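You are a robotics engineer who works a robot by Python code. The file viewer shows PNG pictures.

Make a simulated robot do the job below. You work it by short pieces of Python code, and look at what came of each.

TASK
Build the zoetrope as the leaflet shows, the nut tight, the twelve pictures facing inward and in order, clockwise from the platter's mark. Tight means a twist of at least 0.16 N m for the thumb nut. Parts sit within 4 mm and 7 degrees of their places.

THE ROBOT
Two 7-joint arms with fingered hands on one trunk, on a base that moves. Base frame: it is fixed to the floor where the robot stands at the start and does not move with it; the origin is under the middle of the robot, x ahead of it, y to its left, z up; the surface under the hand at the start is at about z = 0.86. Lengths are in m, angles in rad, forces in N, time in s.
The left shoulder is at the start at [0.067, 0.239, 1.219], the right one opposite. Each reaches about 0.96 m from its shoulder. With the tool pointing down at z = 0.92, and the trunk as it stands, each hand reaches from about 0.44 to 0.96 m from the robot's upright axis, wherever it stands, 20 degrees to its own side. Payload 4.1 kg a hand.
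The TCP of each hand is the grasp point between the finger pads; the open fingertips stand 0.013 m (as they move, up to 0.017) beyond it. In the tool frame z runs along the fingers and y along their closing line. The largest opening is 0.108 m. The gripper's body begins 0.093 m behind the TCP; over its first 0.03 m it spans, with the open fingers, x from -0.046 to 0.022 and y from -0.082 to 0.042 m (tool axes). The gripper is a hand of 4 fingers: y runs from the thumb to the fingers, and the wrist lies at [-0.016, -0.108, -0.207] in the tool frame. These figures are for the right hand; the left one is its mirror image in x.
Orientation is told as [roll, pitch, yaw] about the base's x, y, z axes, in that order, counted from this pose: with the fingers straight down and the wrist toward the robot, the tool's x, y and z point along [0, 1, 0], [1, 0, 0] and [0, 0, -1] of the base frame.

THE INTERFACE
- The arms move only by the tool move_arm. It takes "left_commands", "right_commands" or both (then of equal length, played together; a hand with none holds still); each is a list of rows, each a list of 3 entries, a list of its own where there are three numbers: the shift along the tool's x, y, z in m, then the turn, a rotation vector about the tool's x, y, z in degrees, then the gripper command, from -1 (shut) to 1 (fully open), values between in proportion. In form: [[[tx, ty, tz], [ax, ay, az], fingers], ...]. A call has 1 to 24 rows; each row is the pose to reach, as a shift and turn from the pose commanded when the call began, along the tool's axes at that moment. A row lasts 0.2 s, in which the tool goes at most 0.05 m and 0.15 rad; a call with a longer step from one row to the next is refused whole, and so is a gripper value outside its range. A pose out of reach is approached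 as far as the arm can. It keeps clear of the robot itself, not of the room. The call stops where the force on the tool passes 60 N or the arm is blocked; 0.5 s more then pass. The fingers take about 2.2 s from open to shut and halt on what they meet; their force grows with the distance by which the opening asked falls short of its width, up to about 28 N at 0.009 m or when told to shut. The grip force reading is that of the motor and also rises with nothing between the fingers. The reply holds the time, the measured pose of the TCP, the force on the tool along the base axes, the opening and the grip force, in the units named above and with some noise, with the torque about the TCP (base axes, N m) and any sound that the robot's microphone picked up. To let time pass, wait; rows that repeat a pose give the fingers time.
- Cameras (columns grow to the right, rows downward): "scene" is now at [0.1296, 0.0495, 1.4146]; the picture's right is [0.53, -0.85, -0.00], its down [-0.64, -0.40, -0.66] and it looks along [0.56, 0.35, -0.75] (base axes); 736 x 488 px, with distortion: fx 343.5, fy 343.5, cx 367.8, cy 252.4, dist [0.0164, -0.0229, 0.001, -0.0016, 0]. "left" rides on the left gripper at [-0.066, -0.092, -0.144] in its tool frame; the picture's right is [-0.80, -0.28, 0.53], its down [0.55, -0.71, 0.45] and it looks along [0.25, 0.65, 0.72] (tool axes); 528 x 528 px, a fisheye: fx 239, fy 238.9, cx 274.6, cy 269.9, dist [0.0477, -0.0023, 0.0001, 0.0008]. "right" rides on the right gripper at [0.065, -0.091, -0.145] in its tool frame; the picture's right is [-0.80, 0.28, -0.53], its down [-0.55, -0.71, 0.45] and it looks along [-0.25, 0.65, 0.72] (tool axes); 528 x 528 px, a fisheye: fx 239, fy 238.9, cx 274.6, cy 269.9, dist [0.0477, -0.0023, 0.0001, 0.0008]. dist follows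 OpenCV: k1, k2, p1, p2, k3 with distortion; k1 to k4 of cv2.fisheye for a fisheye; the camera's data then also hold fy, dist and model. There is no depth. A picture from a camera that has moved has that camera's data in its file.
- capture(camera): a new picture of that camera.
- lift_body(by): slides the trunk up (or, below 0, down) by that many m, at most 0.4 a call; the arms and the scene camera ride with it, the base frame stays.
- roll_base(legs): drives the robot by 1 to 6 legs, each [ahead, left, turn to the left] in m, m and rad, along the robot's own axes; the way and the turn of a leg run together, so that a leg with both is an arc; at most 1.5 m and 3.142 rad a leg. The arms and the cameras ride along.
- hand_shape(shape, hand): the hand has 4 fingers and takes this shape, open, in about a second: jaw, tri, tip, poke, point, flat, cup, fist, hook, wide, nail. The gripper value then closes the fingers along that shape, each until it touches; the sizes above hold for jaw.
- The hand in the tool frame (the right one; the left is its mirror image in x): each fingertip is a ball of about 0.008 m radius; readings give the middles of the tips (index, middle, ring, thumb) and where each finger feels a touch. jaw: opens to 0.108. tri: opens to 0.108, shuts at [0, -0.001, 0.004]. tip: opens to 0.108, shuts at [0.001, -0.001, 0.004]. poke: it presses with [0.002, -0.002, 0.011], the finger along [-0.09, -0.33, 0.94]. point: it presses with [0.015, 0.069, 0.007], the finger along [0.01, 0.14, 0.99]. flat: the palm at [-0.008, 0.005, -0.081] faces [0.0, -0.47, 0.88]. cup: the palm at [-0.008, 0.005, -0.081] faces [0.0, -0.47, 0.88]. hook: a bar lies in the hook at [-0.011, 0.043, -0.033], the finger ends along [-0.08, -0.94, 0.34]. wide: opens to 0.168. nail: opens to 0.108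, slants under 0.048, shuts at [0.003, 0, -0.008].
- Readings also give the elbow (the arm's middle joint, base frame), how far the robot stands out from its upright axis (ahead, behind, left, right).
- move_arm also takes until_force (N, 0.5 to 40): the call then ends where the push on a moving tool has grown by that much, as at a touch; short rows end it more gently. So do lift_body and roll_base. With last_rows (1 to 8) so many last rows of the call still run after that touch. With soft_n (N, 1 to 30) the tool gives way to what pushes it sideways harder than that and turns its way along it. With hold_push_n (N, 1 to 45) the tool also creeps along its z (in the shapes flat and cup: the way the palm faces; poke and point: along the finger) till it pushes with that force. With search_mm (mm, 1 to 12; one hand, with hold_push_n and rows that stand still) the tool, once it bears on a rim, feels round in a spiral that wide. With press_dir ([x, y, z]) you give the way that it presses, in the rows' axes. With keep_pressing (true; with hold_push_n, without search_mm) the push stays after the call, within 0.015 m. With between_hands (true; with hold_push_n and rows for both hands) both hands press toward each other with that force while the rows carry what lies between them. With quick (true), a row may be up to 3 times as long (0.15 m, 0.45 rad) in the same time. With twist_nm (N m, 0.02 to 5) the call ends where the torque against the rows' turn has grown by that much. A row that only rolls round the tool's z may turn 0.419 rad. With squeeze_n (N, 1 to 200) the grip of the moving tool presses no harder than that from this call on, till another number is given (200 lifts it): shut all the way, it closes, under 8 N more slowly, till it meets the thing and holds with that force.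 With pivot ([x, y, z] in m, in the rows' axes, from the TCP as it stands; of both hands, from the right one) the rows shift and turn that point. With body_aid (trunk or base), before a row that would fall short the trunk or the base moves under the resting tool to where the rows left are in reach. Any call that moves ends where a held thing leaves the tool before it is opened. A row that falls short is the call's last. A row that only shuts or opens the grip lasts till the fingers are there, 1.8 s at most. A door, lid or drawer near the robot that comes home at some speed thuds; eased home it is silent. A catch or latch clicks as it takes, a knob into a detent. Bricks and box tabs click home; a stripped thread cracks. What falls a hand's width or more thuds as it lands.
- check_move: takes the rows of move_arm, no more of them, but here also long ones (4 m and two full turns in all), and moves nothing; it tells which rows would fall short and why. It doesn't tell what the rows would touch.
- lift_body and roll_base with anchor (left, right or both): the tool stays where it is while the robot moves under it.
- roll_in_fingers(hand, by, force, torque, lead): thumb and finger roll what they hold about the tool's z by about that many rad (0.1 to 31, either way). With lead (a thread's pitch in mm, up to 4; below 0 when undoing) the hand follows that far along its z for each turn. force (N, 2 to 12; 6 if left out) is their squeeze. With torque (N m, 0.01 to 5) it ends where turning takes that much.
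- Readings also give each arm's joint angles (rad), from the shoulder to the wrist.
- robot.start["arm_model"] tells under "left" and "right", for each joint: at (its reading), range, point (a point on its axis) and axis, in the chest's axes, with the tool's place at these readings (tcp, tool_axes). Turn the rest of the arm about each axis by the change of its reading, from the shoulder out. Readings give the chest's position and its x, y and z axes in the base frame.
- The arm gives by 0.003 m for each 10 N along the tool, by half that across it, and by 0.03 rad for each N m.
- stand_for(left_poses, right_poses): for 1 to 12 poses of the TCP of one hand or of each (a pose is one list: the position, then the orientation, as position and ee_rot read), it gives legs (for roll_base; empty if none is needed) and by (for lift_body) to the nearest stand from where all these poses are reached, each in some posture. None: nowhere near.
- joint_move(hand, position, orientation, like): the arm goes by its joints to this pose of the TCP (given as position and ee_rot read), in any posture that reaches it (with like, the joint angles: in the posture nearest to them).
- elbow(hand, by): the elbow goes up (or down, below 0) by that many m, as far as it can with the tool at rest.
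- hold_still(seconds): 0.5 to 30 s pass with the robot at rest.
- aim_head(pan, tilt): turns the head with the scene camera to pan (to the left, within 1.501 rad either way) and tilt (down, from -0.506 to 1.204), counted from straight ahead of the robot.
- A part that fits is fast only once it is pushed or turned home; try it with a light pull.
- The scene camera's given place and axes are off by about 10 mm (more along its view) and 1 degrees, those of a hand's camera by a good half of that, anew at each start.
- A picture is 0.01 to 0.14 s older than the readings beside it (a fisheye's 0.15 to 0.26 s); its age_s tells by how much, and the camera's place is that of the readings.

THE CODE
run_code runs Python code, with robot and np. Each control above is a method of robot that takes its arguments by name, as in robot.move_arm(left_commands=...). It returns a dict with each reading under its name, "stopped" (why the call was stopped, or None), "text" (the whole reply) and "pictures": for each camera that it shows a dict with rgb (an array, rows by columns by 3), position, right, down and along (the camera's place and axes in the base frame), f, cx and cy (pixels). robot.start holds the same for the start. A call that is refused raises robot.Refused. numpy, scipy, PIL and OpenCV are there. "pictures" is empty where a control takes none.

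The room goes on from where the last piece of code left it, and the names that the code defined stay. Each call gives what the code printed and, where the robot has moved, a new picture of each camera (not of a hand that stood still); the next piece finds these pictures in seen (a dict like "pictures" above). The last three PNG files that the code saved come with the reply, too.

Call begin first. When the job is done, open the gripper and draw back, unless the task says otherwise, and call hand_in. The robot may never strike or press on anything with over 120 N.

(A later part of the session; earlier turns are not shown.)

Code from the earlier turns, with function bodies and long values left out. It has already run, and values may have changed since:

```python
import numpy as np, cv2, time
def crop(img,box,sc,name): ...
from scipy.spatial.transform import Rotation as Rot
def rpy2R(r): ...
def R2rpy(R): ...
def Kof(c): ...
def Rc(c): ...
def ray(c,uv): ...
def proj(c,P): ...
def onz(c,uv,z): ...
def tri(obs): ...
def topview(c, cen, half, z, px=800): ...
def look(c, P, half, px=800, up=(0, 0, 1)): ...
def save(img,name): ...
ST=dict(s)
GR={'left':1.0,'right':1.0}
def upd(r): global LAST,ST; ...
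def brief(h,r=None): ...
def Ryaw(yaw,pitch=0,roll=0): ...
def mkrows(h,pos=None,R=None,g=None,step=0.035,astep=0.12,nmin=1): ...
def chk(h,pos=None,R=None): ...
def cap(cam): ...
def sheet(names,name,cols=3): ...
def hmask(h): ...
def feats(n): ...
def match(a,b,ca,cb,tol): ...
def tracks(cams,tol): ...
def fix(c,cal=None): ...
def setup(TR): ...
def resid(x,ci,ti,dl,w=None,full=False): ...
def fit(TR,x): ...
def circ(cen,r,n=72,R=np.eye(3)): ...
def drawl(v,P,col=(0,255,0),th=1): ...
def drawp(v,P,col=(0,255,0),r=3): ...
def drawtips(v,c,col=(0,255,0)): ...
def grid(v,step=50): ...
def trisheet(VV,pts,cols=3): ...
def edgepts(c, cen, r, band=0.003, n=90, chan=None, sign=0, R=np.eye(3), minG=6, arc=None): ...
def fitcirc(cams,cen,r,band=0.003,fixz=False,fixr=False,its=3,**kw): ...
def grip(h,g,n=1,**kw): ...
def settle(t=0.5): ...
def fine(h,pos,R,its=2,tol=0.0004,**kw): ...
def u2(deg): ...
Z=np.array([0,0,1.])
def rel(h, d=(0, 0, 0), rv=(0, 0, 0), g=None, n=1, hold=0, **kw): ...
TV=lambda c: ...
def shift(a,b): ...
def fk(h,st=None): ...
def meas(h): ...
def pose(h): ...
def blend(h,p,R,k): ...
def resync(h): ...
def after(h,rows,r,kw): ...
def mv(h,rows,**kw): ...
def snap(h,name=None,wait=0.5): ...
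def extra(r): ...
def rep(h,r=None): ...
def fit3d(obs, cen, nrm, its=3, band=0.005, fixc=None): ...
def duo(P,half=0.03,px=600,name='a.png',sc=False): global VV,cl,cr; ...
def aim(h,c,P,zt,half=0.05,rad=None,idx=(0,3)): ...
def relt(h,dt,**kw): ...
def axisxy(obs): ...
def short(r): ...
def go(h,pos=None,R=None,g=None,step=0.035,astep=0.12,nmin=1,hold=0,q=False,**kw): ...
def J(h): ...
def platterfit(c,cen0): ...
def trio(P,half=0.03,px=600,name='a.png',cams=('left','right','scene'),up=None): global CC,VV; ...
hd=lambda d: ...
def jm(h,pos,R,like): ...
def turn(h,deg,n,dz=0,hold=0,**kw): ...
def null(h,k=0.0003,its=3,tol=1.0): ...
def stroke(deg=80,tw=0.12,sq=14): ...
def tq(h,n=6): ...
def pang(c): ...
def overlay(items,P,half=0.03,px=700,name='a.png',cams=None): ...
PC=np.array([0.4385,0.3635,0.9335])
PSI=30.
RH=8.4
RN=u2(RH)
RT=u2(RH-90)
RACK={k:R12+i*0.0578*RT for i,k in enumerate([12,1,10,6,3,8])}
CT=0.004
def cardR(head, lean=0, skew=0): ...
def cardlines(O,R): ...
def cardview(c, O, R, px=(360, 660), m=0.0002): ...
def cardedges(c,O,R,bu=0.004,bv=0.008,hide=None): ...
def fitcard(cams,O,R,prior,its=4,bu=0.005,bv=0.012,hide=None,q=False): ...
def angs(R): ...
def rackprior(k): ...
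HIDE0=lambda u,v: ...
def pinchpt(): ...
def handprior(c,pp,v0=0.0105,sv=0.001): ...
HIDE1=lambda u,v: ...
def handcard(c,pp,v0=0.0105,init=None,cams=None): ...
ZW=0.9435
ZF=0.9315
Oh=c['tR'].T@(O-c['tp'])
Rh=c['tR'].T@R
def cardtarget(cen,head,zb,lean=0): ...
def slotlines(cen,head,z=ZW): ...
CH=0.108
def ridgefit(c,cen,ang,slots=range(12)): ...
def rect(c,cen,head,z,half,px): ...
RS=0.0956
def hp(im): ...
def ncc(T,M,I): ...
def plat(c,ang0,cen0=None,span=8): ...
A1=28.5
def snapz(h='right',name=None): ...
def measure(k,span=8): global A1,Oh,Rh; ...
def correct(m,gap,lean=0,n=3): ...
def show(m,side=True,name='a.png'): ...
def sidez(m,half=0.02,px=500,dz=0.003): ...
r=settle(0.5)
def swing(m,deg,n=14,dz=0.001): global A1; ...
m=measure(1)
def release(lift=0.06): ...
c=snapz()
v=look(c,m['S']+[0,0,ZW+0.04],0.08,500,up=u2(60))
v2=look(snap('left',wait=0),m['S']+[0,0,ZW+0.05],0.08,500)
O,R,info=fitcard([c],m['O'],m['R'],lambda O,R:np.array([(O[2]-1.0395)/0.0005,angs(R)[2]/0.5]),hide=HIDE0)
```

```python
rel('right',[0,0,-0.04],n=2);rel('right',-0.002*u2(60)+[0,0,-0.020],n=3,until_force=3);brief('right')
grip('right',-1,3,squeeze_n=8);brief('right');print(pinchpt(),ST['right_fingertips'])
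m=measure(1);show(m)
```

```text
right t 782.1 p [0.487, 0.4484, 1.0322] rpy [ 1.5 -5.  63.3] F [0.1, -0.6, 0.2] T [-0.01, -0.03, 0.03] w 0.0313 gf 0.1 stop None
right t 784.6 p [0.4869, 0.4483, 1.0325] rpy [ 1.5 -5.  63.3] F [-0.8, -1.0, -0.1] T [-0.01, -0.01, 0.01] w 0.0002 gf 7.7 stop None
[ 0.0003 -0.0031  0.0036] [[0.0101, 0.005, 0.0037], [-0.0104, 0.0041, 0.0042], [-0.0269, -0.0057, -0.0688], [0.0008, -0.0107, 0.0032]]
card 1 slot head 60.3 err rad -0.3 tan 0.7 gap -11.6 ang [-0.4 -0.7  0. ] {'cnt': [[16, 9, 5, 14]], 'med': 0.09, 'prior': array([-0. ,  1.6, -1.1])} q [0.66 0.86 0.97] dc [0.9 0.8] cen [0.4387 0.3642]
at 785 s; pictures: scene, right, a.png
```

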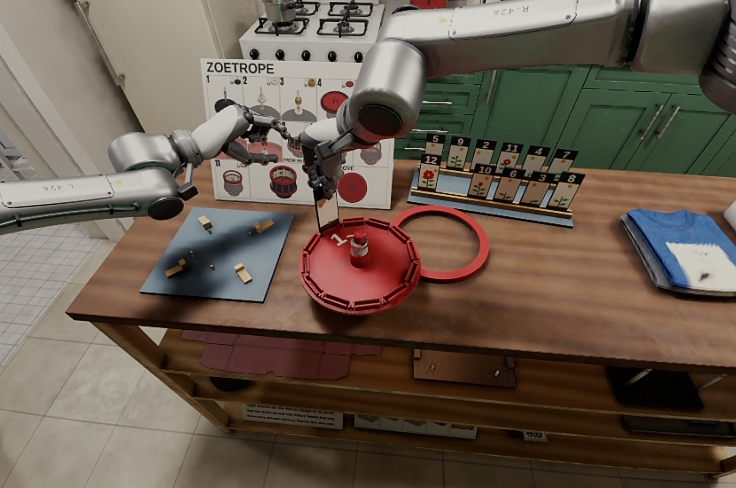

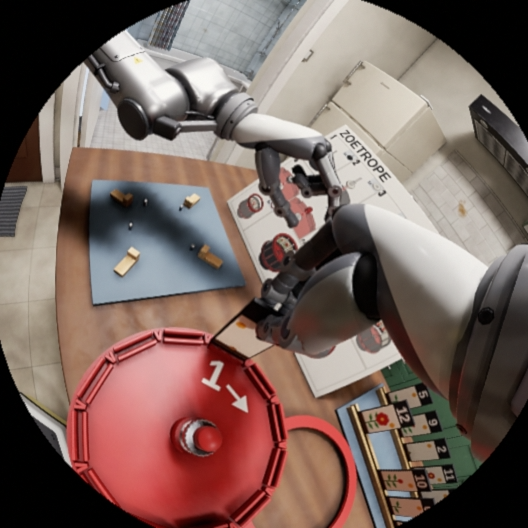

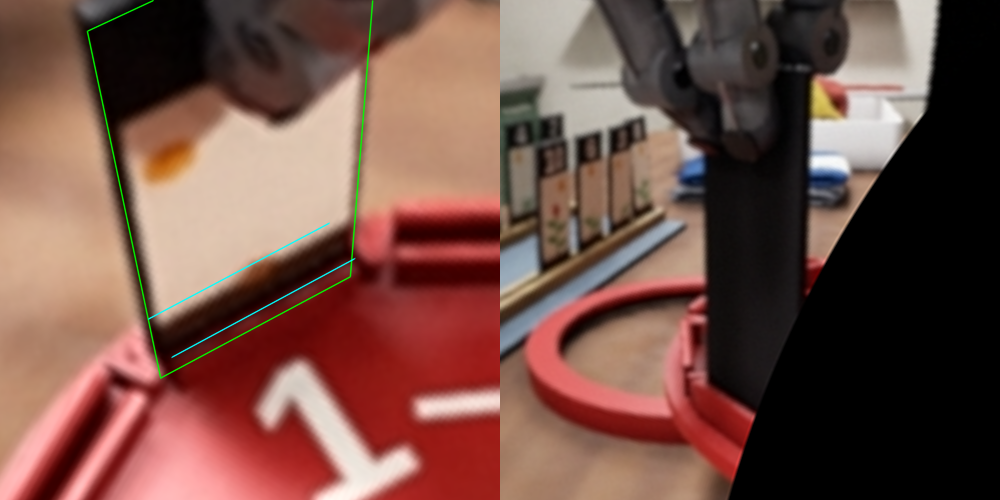

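```python
def standfit(c,m):
    pl=plat(c,A1);cen=0.5*(pl['cn']+pl['cm'])
    O,R,info=fitcard([c],m['O'],m['R'],lambda O,R:np.array([(O[2]-1.0395)/0.0005,angs(R)[2]/0.5]),hide=HIDE1 if GR['right']<-0.6 else HIDE0)
    print('lean %.1f'%angs(R)[1],'top r %.1f'%(np.linalg.norm(O[:2]-cen)*1000+2),'head %.1f'%angs(R)[0],'A1 %.1f'%pl['am'],info['cnt'],info['med'])
    return O,R
rel('right',-0.0013*u2(60),n=2);brief('right')
ims=[]
for g in(-1,-0.95,-0.85,-0.7,-0.45):
    grip('right',g,1);c=snapz();print(g,ST['right_gripper_width'],ST['right_gripper_force'],pinchpt(),ST['right_fingertips'][3]);standfit(c,m)
    ims.append(look(snap('left',wait=0),m['S']+[0,0,ZW+0.06],0.06,330)['rgb'])
rel('right',[0,0,0.025],n=2);rel('right',[0,0,0.035],n=1)
c=snapz();standfit(c,m);ims.append(look(snap('left',wait=0),m['S']+[0,0,ZW+0.06],0.06,330)['rgb'])
sheet(ims,'a.png',3)
```

```text
right t 786.0 p [0.4849, 0.447, 1.032] rpy [ 1.5 -5.  63.3] F [0.8, -0.5, 0.0] T [-0.01, 0.0, 0.01] w 0.0002 gf 8.1 stop None
-1 0.0002 7.9 [ 0.0002 -0.0033  0.0036] [0.0006, -0.0111, 0.0033]
lean -1.6 top r 92.3 head 60.1 A1 60.6 [[16, 9, 5, 14]] 0.09
-0.95 0.0018 0.1 [ 0.0003 -0.001   0.0043] [0.0, -0.0113, 0.0034]
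lean -0.9 top r 94.0 head 60.2 A1 60.4 [[16, 9, 5, 14]] 0.1
-0.85 0.006 0.1 [-0.0001 -0.0006  0.004 ] [-0.0001, -0.0132, 0.0031]
lean -0.2 top r 95.1 head 60.8 A1 60.2 [[16, 9, 5, 14]] 0.09
-0.7 0.0133 0.0 [ 0.0002 -0.0003  0.0046] [0.0004, -0.0163, 0.0041]
lean -0.1 top r 95.3 head 61.1 A1 60.3 [[16, 7, 5, 14]] 0.1
-0.45 0.0264 0.1 [-0.0005 -0.0002  0.0041] [-0.0004, -0.0232, 0.0032]
lean -0.0 top r 95.5 head 61.3 A1 60.4 [[16, 3, 10, 14]] 0.11
lean 0.0 top r 95.7 head 61.5 A1 60.6 [[16, 9, 10, 14]] 0.08
at 795 s; pictures: scene, right, a.png
```

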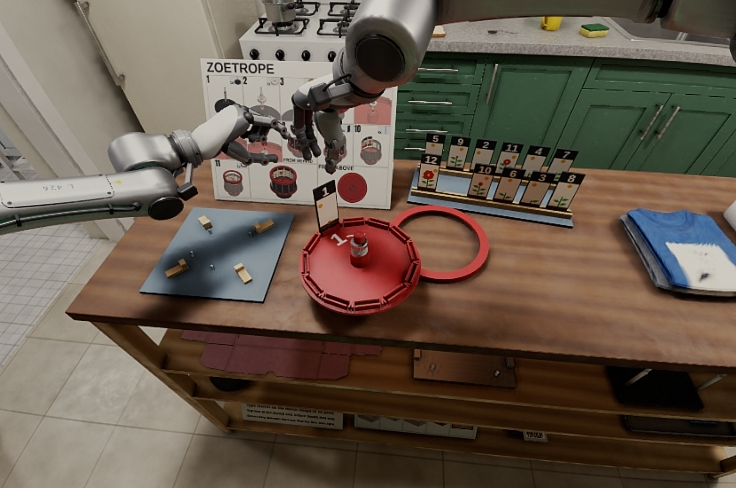

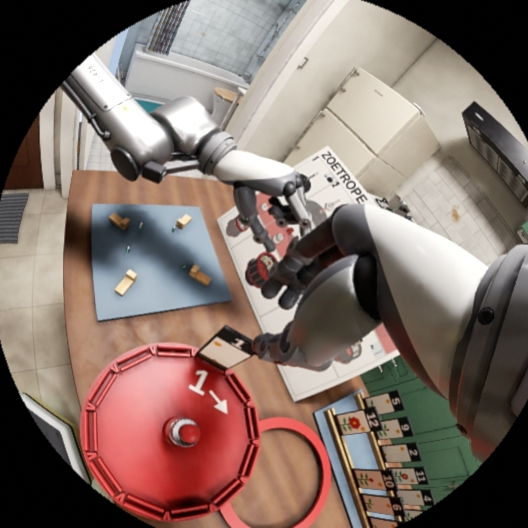

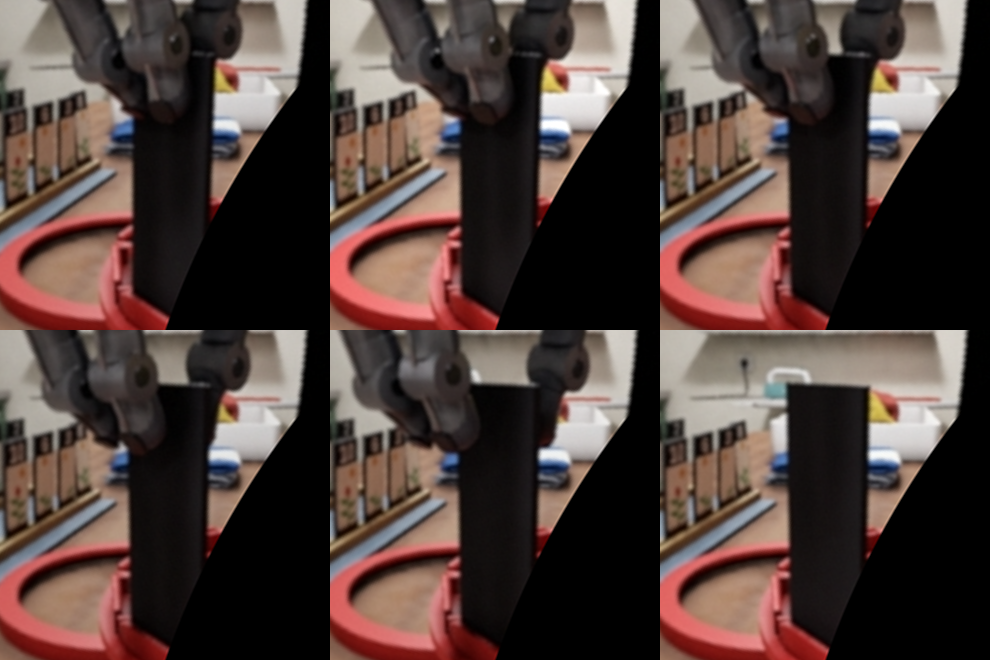

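```python
for k in(5,9,2,11,4,7): RACK[k]=RACK[k]+0.005*RN
def rackprior2(k,s=0.003):
    def pr(O,R):
        a=angs(R);B=O+R[:,1]*0.10
        return np.array([(O[2]-0.9765)/0.0005,(a[0]-RH)/0.7,a[2]/0.3,(B-RACK[k])@RN/s])*2
    return pr
def rackfit(k,c):
    best=None
    for dn in(0,-0.003,0.003):
        try: O,R,info=fitcard([c],RACK[k]+dn*RN,cardR(RH),rackprior2(k),hide=HIDE0)
        except Exception as e: continue
        s=sum(info['cnt'][0])-20*info['med']-0.5*np.abs(info['prior']).sum()
        if best is None or s>best[0]: best=(s,O,R,info)
    s,O,R,info=best
    print('rack',k,'dO n,t,z',np.round([(O-RACK[k])@RN*1000,(O-RACK[k])@RT*1000,(O-RACK[k])[2]*1000],1),'ang',angs(R).round(1),info)
    return O,R,info
def torack(k):
    p=pose('right')[0];go('right',[p[0],p[1],1.10],g=-0.4,q=True)
    t=RACK[k]+0.002*RN
    go('right',[t[0],t[1],1.09],Ryaw(RH),q=True);go('right',t+[0,0,0.04],q=True)
    c=snapz();O,R,info=rackfit(k,c)
    v=look(c,O+[0,0,-0.04],0.07,500,up=RN)
    for L_ in cardlines(O,R): drawl(v,L_)
    return dict(c=c,O=O,R=R,info=info,v=v['rgb'],k=k)
rk=torack(2);sheet([rk['v']],'a.png',1);J('right')
```

```text
rack 2 dO n,t,z [-3.8  0.4  0.5] ang [ 8.6 -3.6  0.1] {'cnt': [[16, 4, 11, 14]], 'med': 0.1, 'prior': array([0. , 0.5, 0.4, 1.7])}
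right q [1.587, 0.604, -1.618, 0.567, -1.553, 0.899, -2.609] elbow [0.4795, -0.0114, 1.2633]
at 801 s; pictures: scene, right, a.png
```

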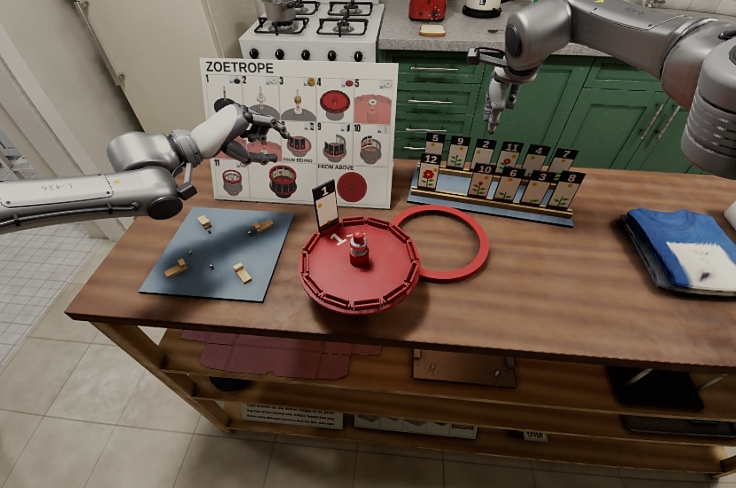

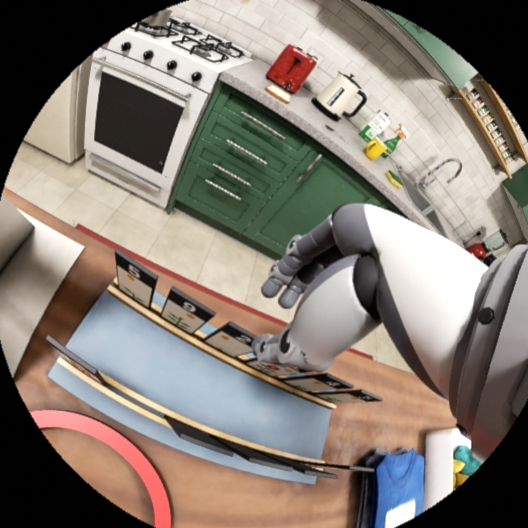

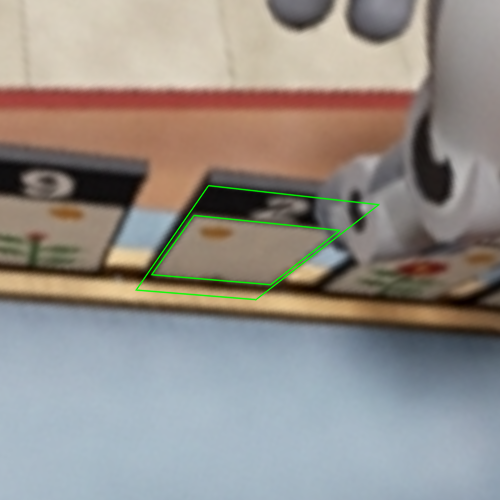

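```python
def pick(rk):
    global Oh,Rh
    O,R,c=rk['O'],rk['R'],rk['c'];Bc=O+R@[0,CH,CT/2];tg=Bc+Z*(CH-0.0105);Rt=Ryaw(RH,-4)
    pos=pose('right')[0]+(tg-Rt@[0,-0.002,0.0035]-c['tp']);pos[2]=0.9695
    go('right',pos+[0,0,0.022],Rt,q=True)
    r=go('right',pos,Rt,step=0.006,q=True,until_force=4)
    if r['stopped']: raise RuntimeError('touch on the way down')
    grip('right',-1,3,squeeze_n=12);brief('right')
    rel('right',[0,0,0.03],n=5);brief('right')
    go('right',[pos[0],pos[1],1.10],q=True)
    c=snapz();O,R,info=handcard(c,pinchpt());Oh=c['tR'].T@(O-c['tp']);Rh=c['tR'].T@R
    print('in hand',Oh,(angs(R)-[RH,0,0]).round(1),info,'w',ST['right_gripper_width'],'gf',ST['right_gripper_force'])
    v=look(c,O+[0,0,-0.05],0.06,500,up=RN)
    for L_ in cardlines(O,R): drawl(v,L_)
    return v['rgb']
im=pick(rk);sheet([im],'a.png',1)
```

```text
right t 805.3 p [0.8524, 0.223, 0.9707] rpy [-0.1 -3.9  8.6] F [-0.6, -0.5, 1.0] T [0.01, -0.04, 0.02] w 0.0002 gf 12.2 stop None
right t 806.8 p [0.8525, 0.2218, 0.9997] rpy [-0.1 -3.9  8.6] F [-0.3, -0.2, 0.3] T [0.0, -0.02, 0.03] w 0.0003 gf 11.8 stop None
in hand [-0.0004 -0.0026 -0.0073] [ 0.6  0.5 -0.2] {'cnt': [[16, 9, 5, 14]], 'med': 0.06, 'prior': array([-0.4,  0.2, -0.3])} w 0.0009 gf 12.3
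at 808 s; pictures: scene, right, a.png
```

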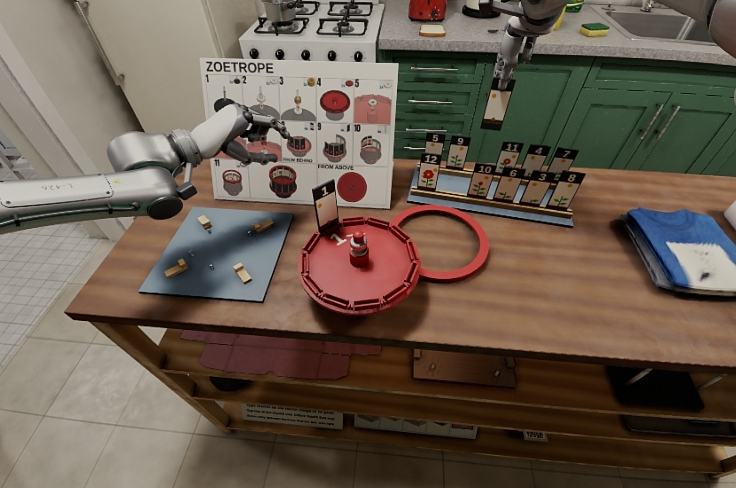

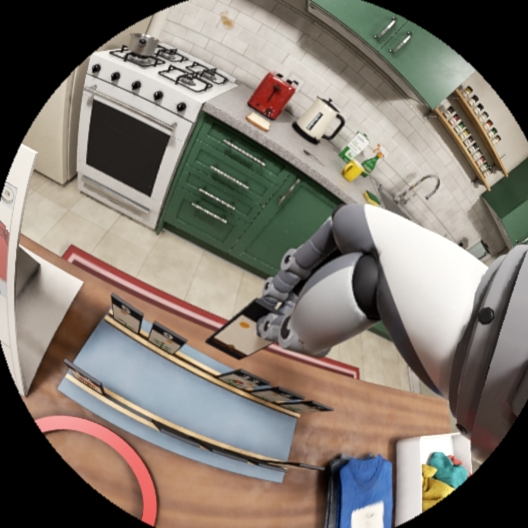

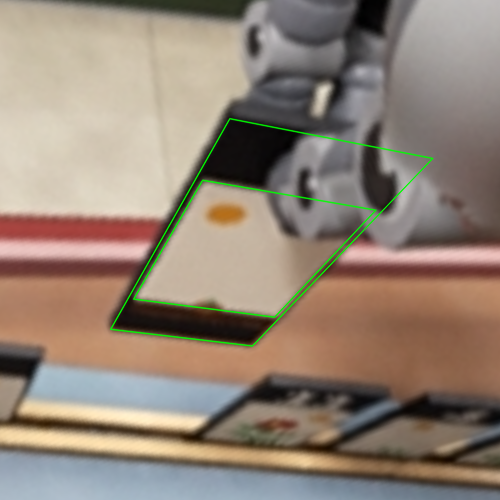

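```python
OFF=dict(d=np.zeros(3),R=np.eye(3))
def tostation(k):
    h=A1-30*(k-1)
    p,R=cardtarget(PC,h,ZW+0.007);p=p+OFF['d'];R=OFF['R']@R
    go('right',[0.62,0.29,1.10],Ryaw(20,-4),q=True)
    go('right',[*(p+0.03*u2(h))[:2],1.095],R,q=True)
    go('right',p+[0,0,0.04],R,step=0.015,q=True)
    go('right',p,R,step=0.012,q=True)
    return measure(k)
def errs(m):
    e=m['e'];h=m['h'];a=angs(m['R'])-[h,0,0];a[0]=(a[0]+180)%360-180
    return np.array([e@u2(h)*1000+0.3,e@u2(h+90)*1000-0.4,*a])
def good(m):
    e=errs(m);return abs(e[0])<1.0 and abs(e[1])<0.9 and abs(e[2])<1.3 and abs(e[3])<1.5 and abs(e[4])<1.2
def correct2(m,k,gap=0.005):
    e=errs(m);h=m['h'];dR=cardR(h)@m['R'].T
    if abs(e[2])<0.7 and abs(e[3])<0.8 and abs(e[4])<0.7: dR=np.eye(3)
    tp=m['c']['tp'];Bd=m['S']-0.0003*u2(h)+0.0004*u2(h+90)+[0,0,ZW+gap]
    p0,R0=pose('right');p=p0+Bd+dR@(tp-m['B'])-tp;R=dR@R0
    go('right',p+[0,0,0.025],R,step=0.015,q=True);go('right',p,R,step=0.012,q=True)
    return measure(k)
m=tostation(2)
for i in range(3):
    if good(m): break
    m=correct2(m,2)
print(good(m),errs(m).round(1));show(m)
```

```text
!! off by [-0.0042 -0.002   0.0034] [ 0.  -0.2 -0.1]
!! off by [ 0.0035  0.0035 -0.0049] [0.3 0.3 0.2]
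card 2 slot head 30.5 err rad -2.5 tan 2.7 gap 8.2 ang [ 1.3  0.5 -1.6] {'cnt': [[16, 9, 5, 14]], 'med': 0.05, 'prior': array([-0.4,  0.4, -0.2])} q [0.94 0.96 0.96] dc [0.1 0.2] cen [0.4382 0.3639]
card 2 slot head 30.4 err rad 4.0 tan -2.9 gap 4.1 ang [-0.5 -1.3  1.8] {'cnt': [[16, 9, 5, 14]], 'med': 0.05, 'prior': array([-0.4,  0.8, -0.9])} q [0.94 0.95 0.96] dc [0.1 0.2] cen [0.4372 0.3637]
card 2 slot head 30.5 err rad -1.4 tan 1.8 gap 5.1 ang [ 0.7  0.4 -0.5] {'cnt': [[16, 9, 5, 14]], 'med': 0.06, 'prior': array([-0.4,  0.6, -0.6])} q [0.97 0.96 0.96] dc [-0.1  0.3] cen [0.4389 0.3632]
card 2 slot head 30.6 err rad -1.4 tan -0.5 gap 4.6 ang [ 0.6  0.6 -0.6] {'cnt': [[16, 9, 5, 14]], 'med': 0.07, 'prior': array([-0.4,  0.8, -0.6])} q [0.97 0.96 0.96] dc [-0.   0.2] cen [0.438  0.3641]
False [-1.1 -0.9  0.6  0.6 -0.6]
at 823 s; pictures: scene, right, a.png
```

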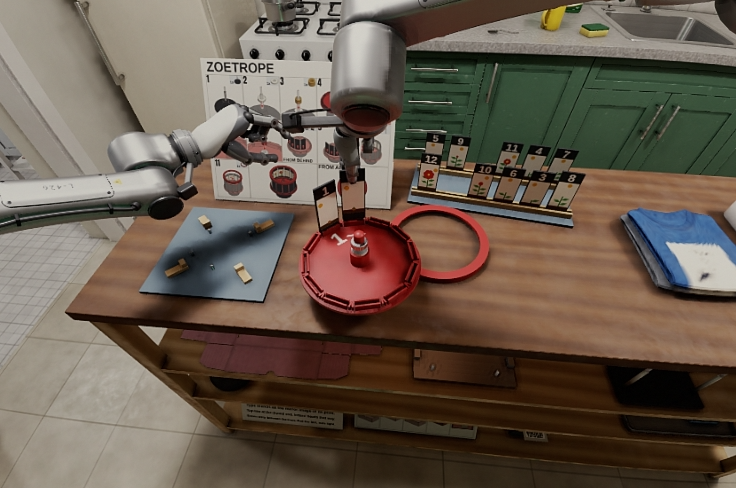

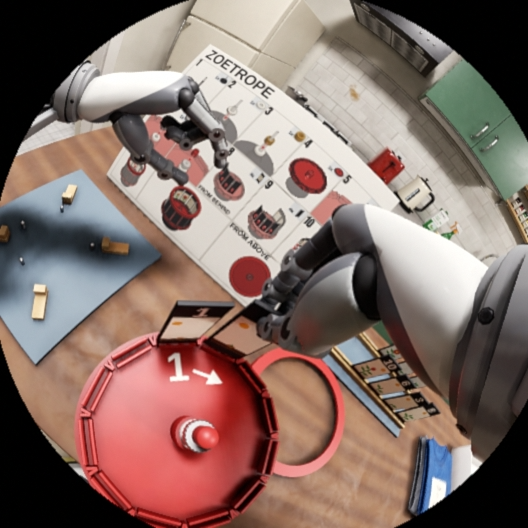

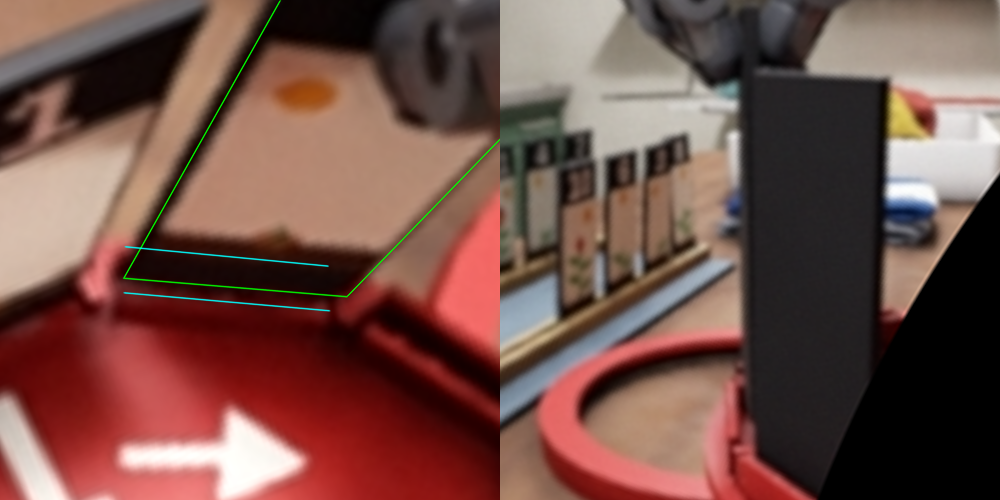

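```python
def lower(m,k):
    d=m['B'][2]-ZF+0.0005
    r=rel('right',[0,0,-d],n=int(d/0.0018)+1,until_force=3);brief('right')
    return measure(k)
m=lower(m,2);show(m)
```

```text
right t 825.9 p [0.5228, 0.4116, 1.0312] rpy [-0.6 -3.7 29.1] F [-1.0, -0.3, 1.1] T [-0.03, 0.02, 0.0] w 0.0003 gf 12.3 stop None
card 2 slot head 29.5 err rad -0.0 tan 0.5 gap -12.5 ang [ 0.7  0.3 -0.4] {'cnt': [[16, 9, 5, 14]], 'med': 0.06, 'prior': array([-0.5,  0.3,  0. ])} q [0.96 0.95 0.96] dc [0.5 0. ] cen [0.4378 0.3636]
at 826 s; pictures: scene, right, a.png
```

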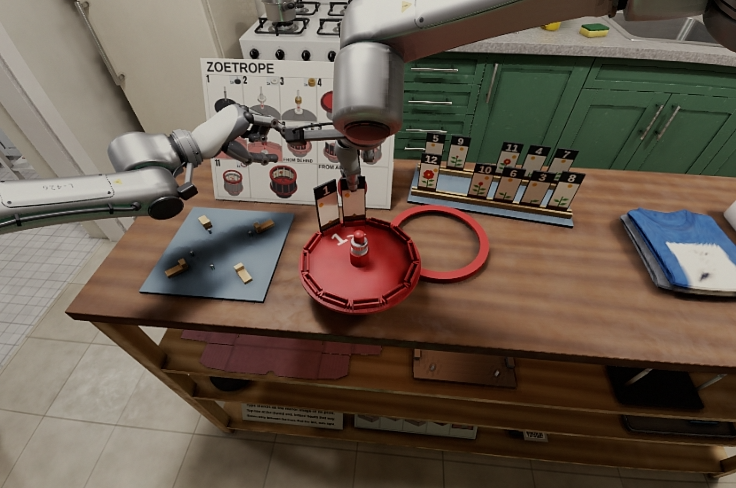

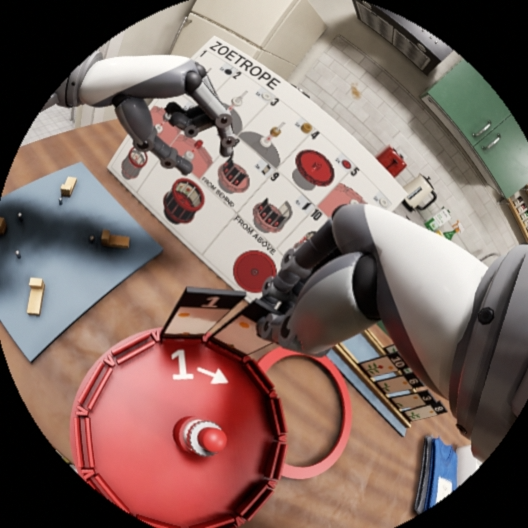

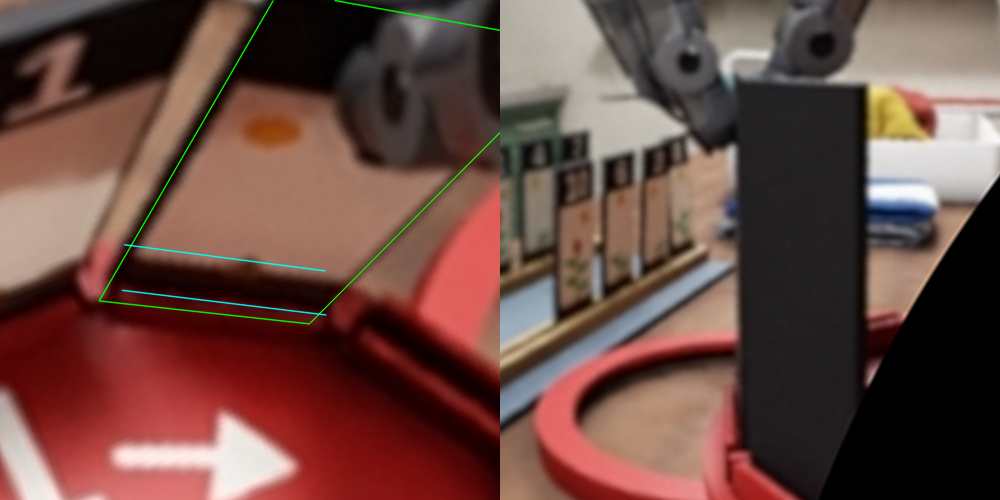

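```python
def finish(m,k,sw=True):
    if sw:
        swing(m,(PSI+30*k)-A1)
        m=measure(k)
    h=m['h']
    for it in range(2):
        ln=angs(m['R'])[1];d=np.radians(-1.5-ln)*0.097
        if it and abs(ln+1.5)<0.6: break
        rel('right',d*u2(h)*(0.85 if it==0 else 0.7)+[0,0,-0.001*(it==0 and sw)],n=2);m=measure(k)
    for g in(-0.95,-0.85,-0.7): grip('right',g,1);settle(0.5)
    grip('right',-0.45,1)
    rel('right',[0,0,0.025],n=2);rel('right',[0,0,0.035],n=1)
    c=snapz();O,R=standfit(c,m)
    v=look(c,m['S']+[0,0,ZW+0.04],0.09,500,up=u2(h));drawl(v,cardlines(O,R)[0])
    return v['rgb']
im=finish(m,2);sheet([im],'a.png',1)
```

```text
right t 829.8 p [0.4861, 0.4487, 1.0348] rpy [-0.3 -3.7 59.9] F [0.8, -0.1, 0.6] T [0.0, -0.01, -0.01] w 0.0014 gf 11.9 stop None
card 2 slot head 61.1 err rad -0.5 tan 0.7 gap -10.8 ang [-0.4 -0.  -1.2] {'cnt': [[16, 9, 5, 14]], 'med': 0.06, 'prior': array([-0.9,  0.9, -0.8])} q [0.64 0.84 0.98] dc [0.3 1.4] cen [0.4374 0.3646]
card 2 slot head 61.1 err rad -0.9 tan 0.4 gap -11.8 ang [-0.6 -1.  -1.3] {'cnt': [[16, 9, 5, 14]], 'med': 0.07, 'prior': array([-1. ,  0.8, -0.7])} q [0.61 0.7  0.98] dc [0.8 1.8] cen [0.4386 0.3647]
lean 3.2 top r 101.2 head 60.7 A1 90.7 [[16, 9, 10, 14]] 0.06
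at 838 s; pictures: scene, right, a.png
```

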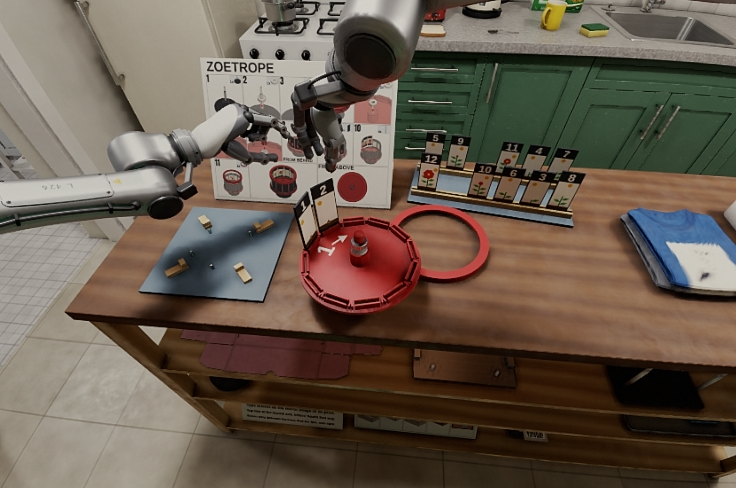

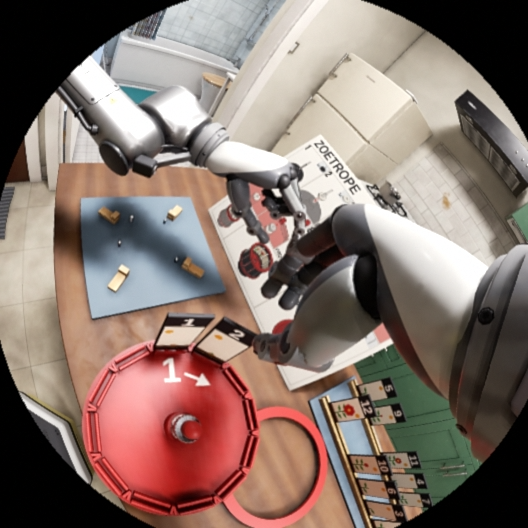

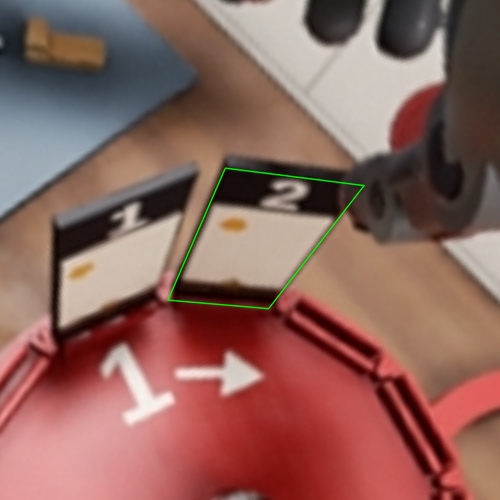

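```python
def fitslot(c,k,cen=None,hide=None,leans=(0,3,-3)):
    h=A1-30*(k-1);cen=PC if cen is None else cen;best=None
    B=np.array([cen[0],cen[1],ZF])+RS*u2(h)
    def pr(O,R):
        b=O+R@[0,CH,CT/2]-B;a=angs(R)
        return np.array([b[2]/0.0005,b@u2(h)/0.001,b@u2(h+90)/0.0015,a[2]/0.5,((a[0]-h+180)%360-180)/1.0])*2
    for ln in leans:
        R=cardR(h,-ln);O=B-R@[0,CH,CT/2]
        try: O,R,info=fitcard([c],O,R,pr,hide=hide,its=3)
        except Exception as e: continue
        s=sum(info['cnt'][0])-20*info['med']-0.5*np.abs(info['prior']).sum()
        if best is None or s>best[0]: best=(s,O,R,info)
    s,O,R,info=best
    print('slot',k,'lean %.1f'%angs(R)[1],'top r %.1f'%(np.linalg.norm(O[:2]-cen[:2])*1000+2),info)
    return O,R
c=snapz();pl=plat(c,A1);cen=0.5*(pl['cn']+pl['cm']);print(pl)
for k in(1,2): fitslot(c,k,cen,hide=HIDE0)
cl=snap('left',wait=0)
v=look(cl,[0.63,0.19,0.868],0.07,900)
g=(255*(v['rgb']/255.)**0.5).astype(np.uint8)
sheet([g],'a.png',1)
```

```text
{'cn': array([0.438 , 0.3632]), 'an': np.float64(91.05937103181384), 'cm': array([0.4375, 0.3625]), 'am': np.float64(90.85690832315069), 'q': array([0.69, 0.93, 0.98])}
slot 1 lean 2.5 top r 100.2 {'cnt': [[16, 9, 11, 14]], 'med': 0.1, 'prior': array([-0.1, -0.4, -0.2, -0.3, -0.2])}
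slot 2 lean 3.2 top r 101.2 {'cnt': [[16, 9, 10, 14]], 'med': 0.07, 'prior': array([-0.2, -0.8,  0.5,  0.7, -0.7])}
at 839 s; pictures: scene, a.png
```

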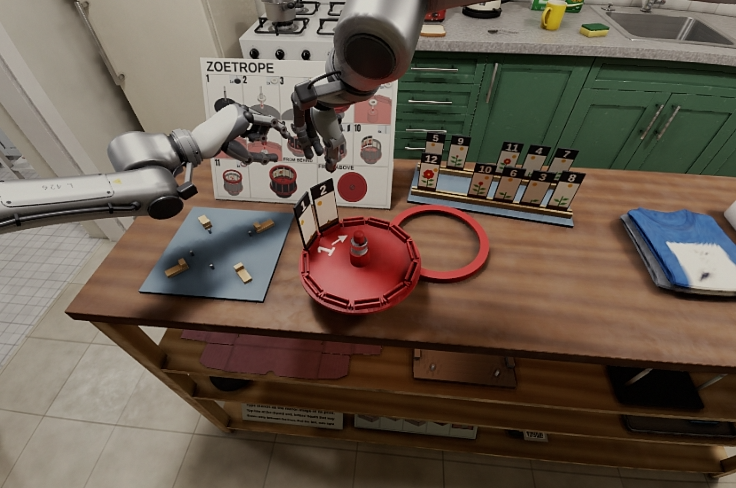

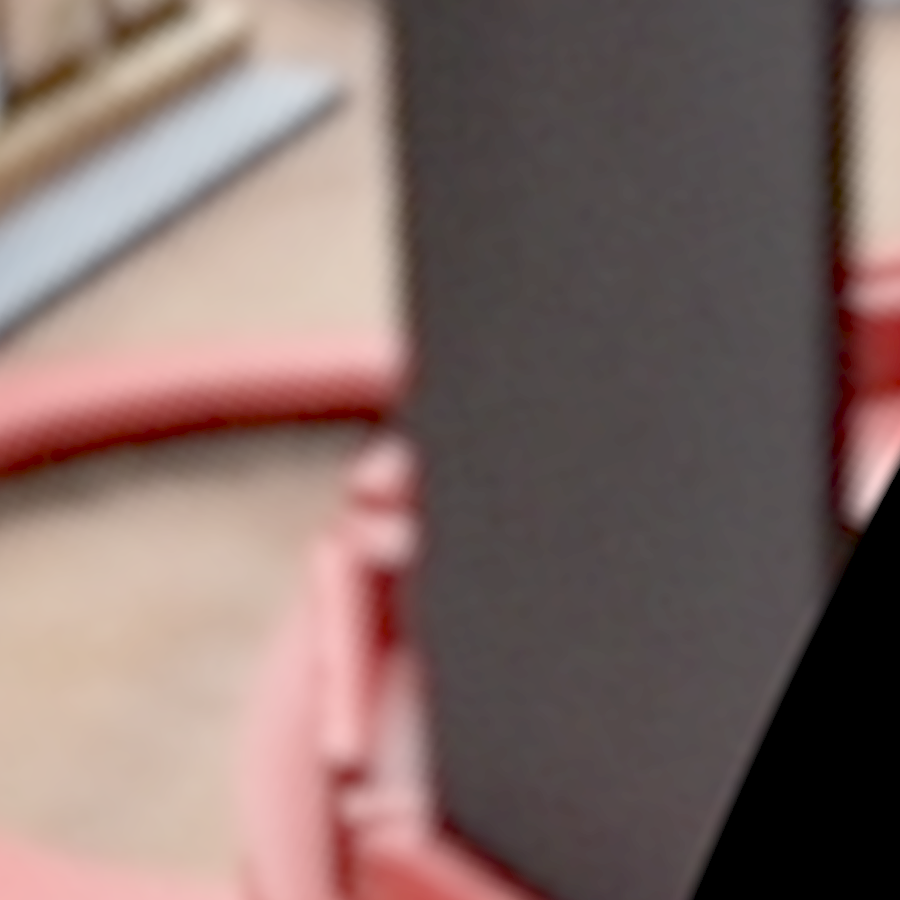

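```python
def torack(k):
    p=pose('right')[0];go('right',[p[0],p[1],1.10],g=-0.4,q=True)
    t=RACK[k]+0.002*RN
    go('right',[0.62,0.29,1.10],Ryaw(20,-4),q=True)
    go('right',[t[0],t[1],1.08],Ryaw(RH,-4),q=True);go('right',t+[0,0,0.045],q=True)
    c=snapz();O,R,info=rackfit(k,c)
    v=look(c,O+[0,0,-0.04],0.07,500,up=RN)
    for L_ in cardlines(O,R): drawl(v,L_)
    return dict(c=c,O=O,R=R,info=info,v=v['rgb'],k=k)
def rackok(rk):
    i=rk['info'];d=rk['O']-RACK[rk['k']]
    return i['med']<0.2 and i['cnt'][0][0]>=12 and i['cnt'][0][2]>=5 and i['cnt'][0][3]>=10 and abs(d@RT)<0.005 and abs(d@RN)<0.011
rk=torack(3);print(rackok(rk))
ims=[rk['v']]
if rackok(rk): ims.append(pick(rk))
sheet(ims,'a.png',2)
```

```text
rack 3 dO n,t,z [-5.3  1.3  0.5] ang [ 8.5 -3.5  0.1] {'cnt': [[16, 5, 8, 13]], 'med': 0.1, 'prior': array([-0.2,  0.3,  0.3,  0.6])}
True
right t 849.3 p [0.7706, 0.0914, 0.9699] rpy [ 0.1 -4.   8.4] F [0.1, 0.3, -0.6] T [-0.07, 0.0, 0.0] w 0.0 gf 12.0 stop None
right t 850.8 p [0.7691, 0.0915, 0.9986] rpy [ 0.2 -4.1  8.2] F [-1.5, -0.8, 0.4] T [0.01, 0.0, -0.02] w 0.0 gf 11.9 stop None
in hand [ 0.0002 -0.0028 -0.0071] [-2.2  0.4 -0.6] {'cnt': [[16, 9, 5, 14]], 'med': 0.04, 'prior': array([-0.9,  0.5, -0.7])} w 0.0 gf 11.9
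at 852 s; pictures: scene, right, a.png
```

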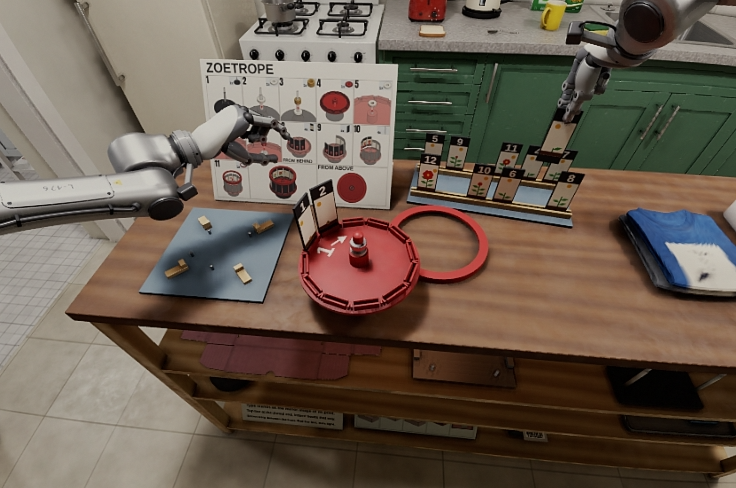

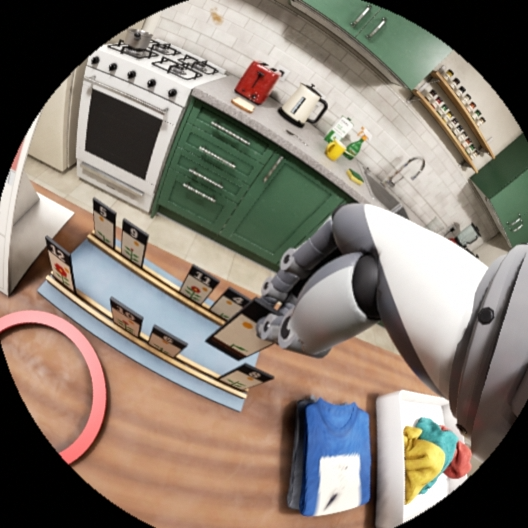

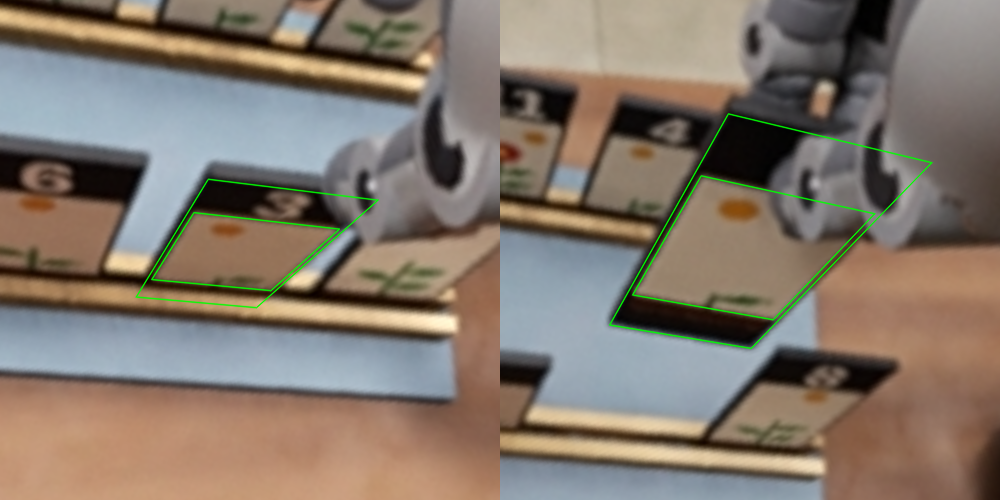

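```python
def dbg(m):
    c=m['c'];print('   read rpy',np.degrees(R2rpy(c['tR'])).round(1),'cmd',np.degrees(R2rpy(pose('right')[1])).round(1),'Rh',np.degrees(Rot.from_matrix(Rh@Rh0.T).as_rotvec()).round(1),'tp',c['tp'],'cmd',pose('right')[0])
Rh0=Rh.copy()
m=tostation(3);dbg(m)
for i in range(3):
    if good(m): break
    m=correct2(m,3);dbg(m)
print(good(m),errs(m).round(1));show(m);J('right')
```

```text
card 3 slot head 30.8 err rad -1.3 tan -1.5 gap 6.6 ang [-2.3  0.5  1.3] {'cnt': [[16, 9, 4, 14]], 'med': 0.07, 'prior': array([-0.8,  1.5, -1.3])} q [0.95 0.96 0.96] dc [-0.1  0.1] cen [0.4378 0.3625]
   read rpy [-0.6 -4.5 33.1] cmd [-0.5 -4.6 33.3] Rh [ 0.5 -1.3  2.4] tp [0.5206 0.4121 1.0511] cmd [0.5218 0.4134 1.0514]
card 3 slot head 30.9 err rad 0.2 tan 1.9 gap 5.1 ang [ 0.1 -0.1 -0.3] {'cnt': [[16, 9, 4, 14]], 'med': 0.06, 'prior': array([-0.8,  1.4, -1.4])} q [0.92 0.96 0.96] dc [-0.1  0. ] cen [0.4383 0.3648]
   read rpy [ 0.9 -5.3 35.4] cmd [ 0.8 -5.2 35.4] Rh [ 0.5 -1.2  2.3] tp [0.5211 0.4153 1.0497] cmd [0.5219 0.4135 1.0498]
card 3 slot head 30.9 err rad -0.8 tan -1.1 gap 5.4 ang [ 0.  -0.1 -0.4] {'cnt': [[16, 9, 4, 14]], 'med': 0.06, 'prior': array([-0.8,  1.4, -1.4])} q [0.9  0.96 0.96] dc [-0.1  0. ] cen [0.4388 0.3642]
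   read rpy [ 1.  -5.3 35.4] cmd [ 0.8 -5.2 35.4] Rh [ 0.5 -1.3  2.4] tp [0.5223 0.4114 1.05  ] cmd [0.5223 0.4116 1.0499]
card 3 slot head 30.8 err rad 0.4 tan 0.8 gap 4.3 ang [-0.1 -0.1 -0.3] {'cnt': [[16, 9, 4, 14]], 'med': 0.05, 'prior': array([-0.9,  1.4, -1.4])} q [0.92 0.96 0.96] dc [-0.1 -0. ] cen [0.4383 0.363 ]
   read rpy [ 0.9 -5.3 35.4] cmd [ 0.9 -5.2 35.4] Rh [ 0.6 -1.3  2.5] tp [0.5219 0.4126 1.0489] cmd [0.5222 0.413  1.0492]
True [ 0.7  0.4 -0.1 -0.1 -0.3]
right q [1.937, 0.59, -1.737, 1.606, -1.904, 0.885, -1.784] elbow [0.4416, 0.0211, 1.3927]
at 867 s; pictures: scene, right, a.png
```

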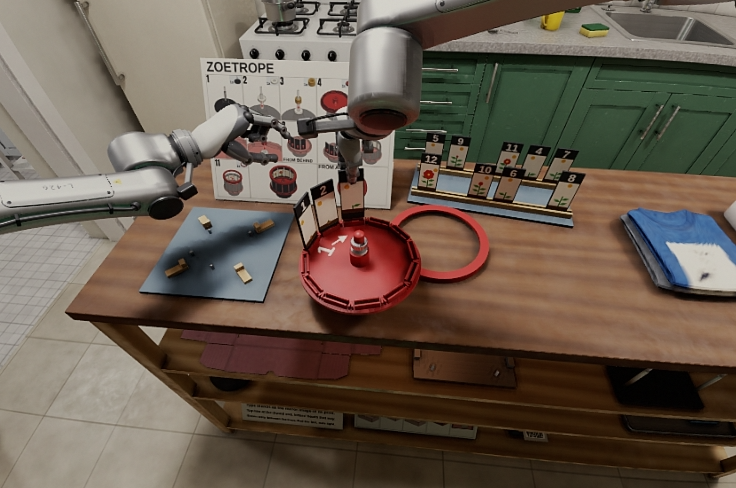

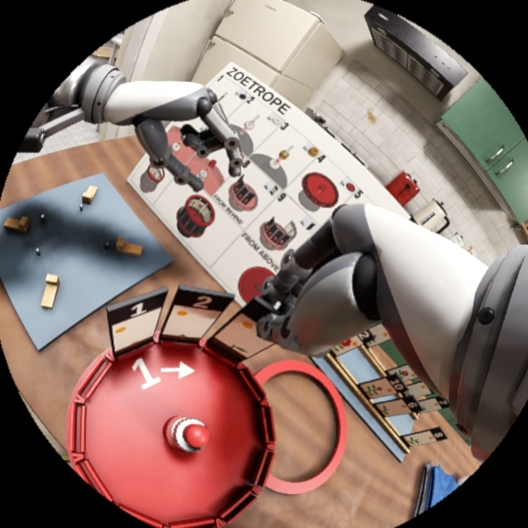

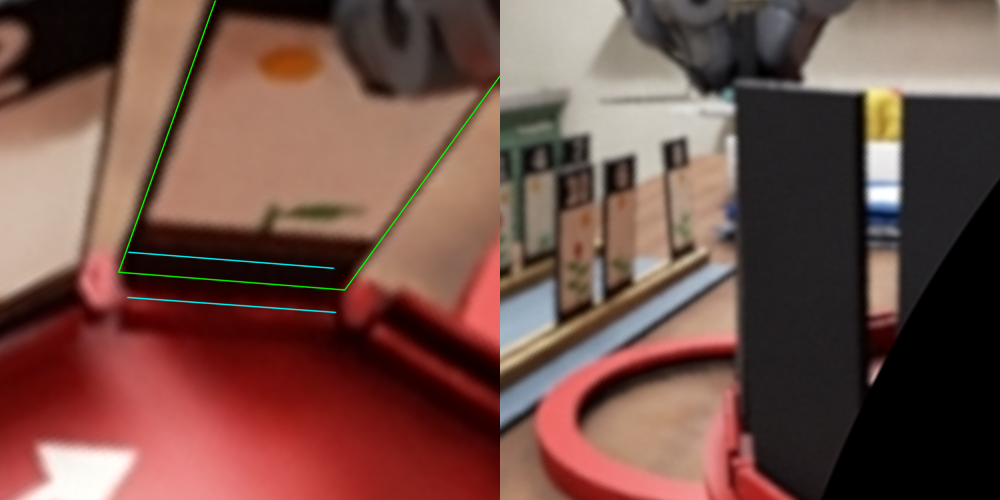

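```python
def seated(m):
    e=errs(m);return (m['B'][2]-ZW)<-0.0105 and abs(e[0])<1.8 and abs(e[1])<1.8
def finish(m,k,sw=True,lean=-2.0):
    if sw:
        swing(m,(PSI+30*k)-A1)
        m=measure(k)
    h=m['h']
    for it in range(2):
        ln=angs(m['R'])[1];d=np.radians(lean-ln)*0.097
        if it and abs(ln-lean)<0.5: break
        rel('right',d*u2(h)*(0.9 if it==0 else 0.7)+[0,0,-0.001*(it==0 and sw)],n=2);m=measure(k)
    for g in(-0.95,-0.85,-0.7): grip('right',g,1);settle(0.5)
    grip('right',-0.45,1)
    rel('right',[0,0,0.025],n=2);rel('right',[0,0,0.035],n=1)
    c=snapz();pl=plat(c,A1);cen=0.5*(pl['cn']+pl['cm']);print('A1',pl['am'],cen)
    v=look(c,m['S']+[0,0,ZW+0.04]-0.03*u2(h),0.13,600,up=u2(h))
    for j in range(max(1,k-2),k+1):
        O,R=fitslot(c,j,cen,hide=HIDE0 if j==k else None);drawl(v,cardlines(O,R)[0])
    return v['rgb']
m=lower(m,3)
if seated(m): sheet([finish(m,3)],'a.png',1)
else: show(m)
```

```text
right t 869.6 p [0.5216, 0.4125, 1.0324] rpy [ 0.9 -5.2 35.4] F [-0.1, 0.2, -0.3] T [-0.01, -0.01, 0.02] w 0.0 gf 11.6 stop None
card 3 slot head 31.1 err rad 0.0 tan 0.3 gap -12.2 ang [-0.3 -0.2 -0.1] {'cnt': [[16, 9, 3, 14]], 'med': 0.07, 'prior': array([-0.8,  1.4, -1.4])} q [0.92 0.96 0.96] dc [-0.1  0. ] cen [0.4381 0.3645]
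right t 873.5 p [0.4891, 0.4452, 1.0336] rpy [ 0.9 -5.  64.7] F [0.7, 0.5, 0.2] T [0.04, -0.04, 0.0] w 0.0 gf 12.2 stop None
card 3 slot head 59.0 err rad -0.6 tan 0.7 gap -10.5 ang [-0.7 -0.7 -0. ] {'cnt': [[16, 9, 3, 14]], 'med': 0.07, 'prior': array([-0.1,  1.2, -1. ])} q [0.7  0.97 0.97] dc [0.2 0.1] cen [0.4379 0.3656]
card 3 slot head 58.8 err rad -0.5 tan 0.5 gap -11.4 ang [-0.7 -1.9  0.2] {'cnt': [[16, 9, 3, 14]], 'med': 0.06, 'prior': array([-0.2,  1.2, -1. ])} q [0.69 0.95 0.97] dc [0.6 0.5] cen [0.4384 0.3638]
A1 117.92474646163573 [0.4393 0.3637]
slot 1 lean 6.8 top r 108.0 {'cnt': [[16, 16, 14, 14]], 'med': 0.11, 'prior': array([ 0.5, -0.9, -1.2, -1. , -1.7])}
slot 2 lean 4.8 top r 104.3 {'cnt': [[16, 16, 14, 14]], 'med': 0.1, 'prior': array([ 0.4, -0.5, -0.5,  0.6, -1.5])}
slot 3 lean -1.6 top r 92.4 {'cnt': [[16, 9, 10, 14]], 'med': 0.09, 'prior': array([-0.1, -0.5,  0. ,  1. , -0.8])}
at 882 s; pictures: scene, right, a.png
```

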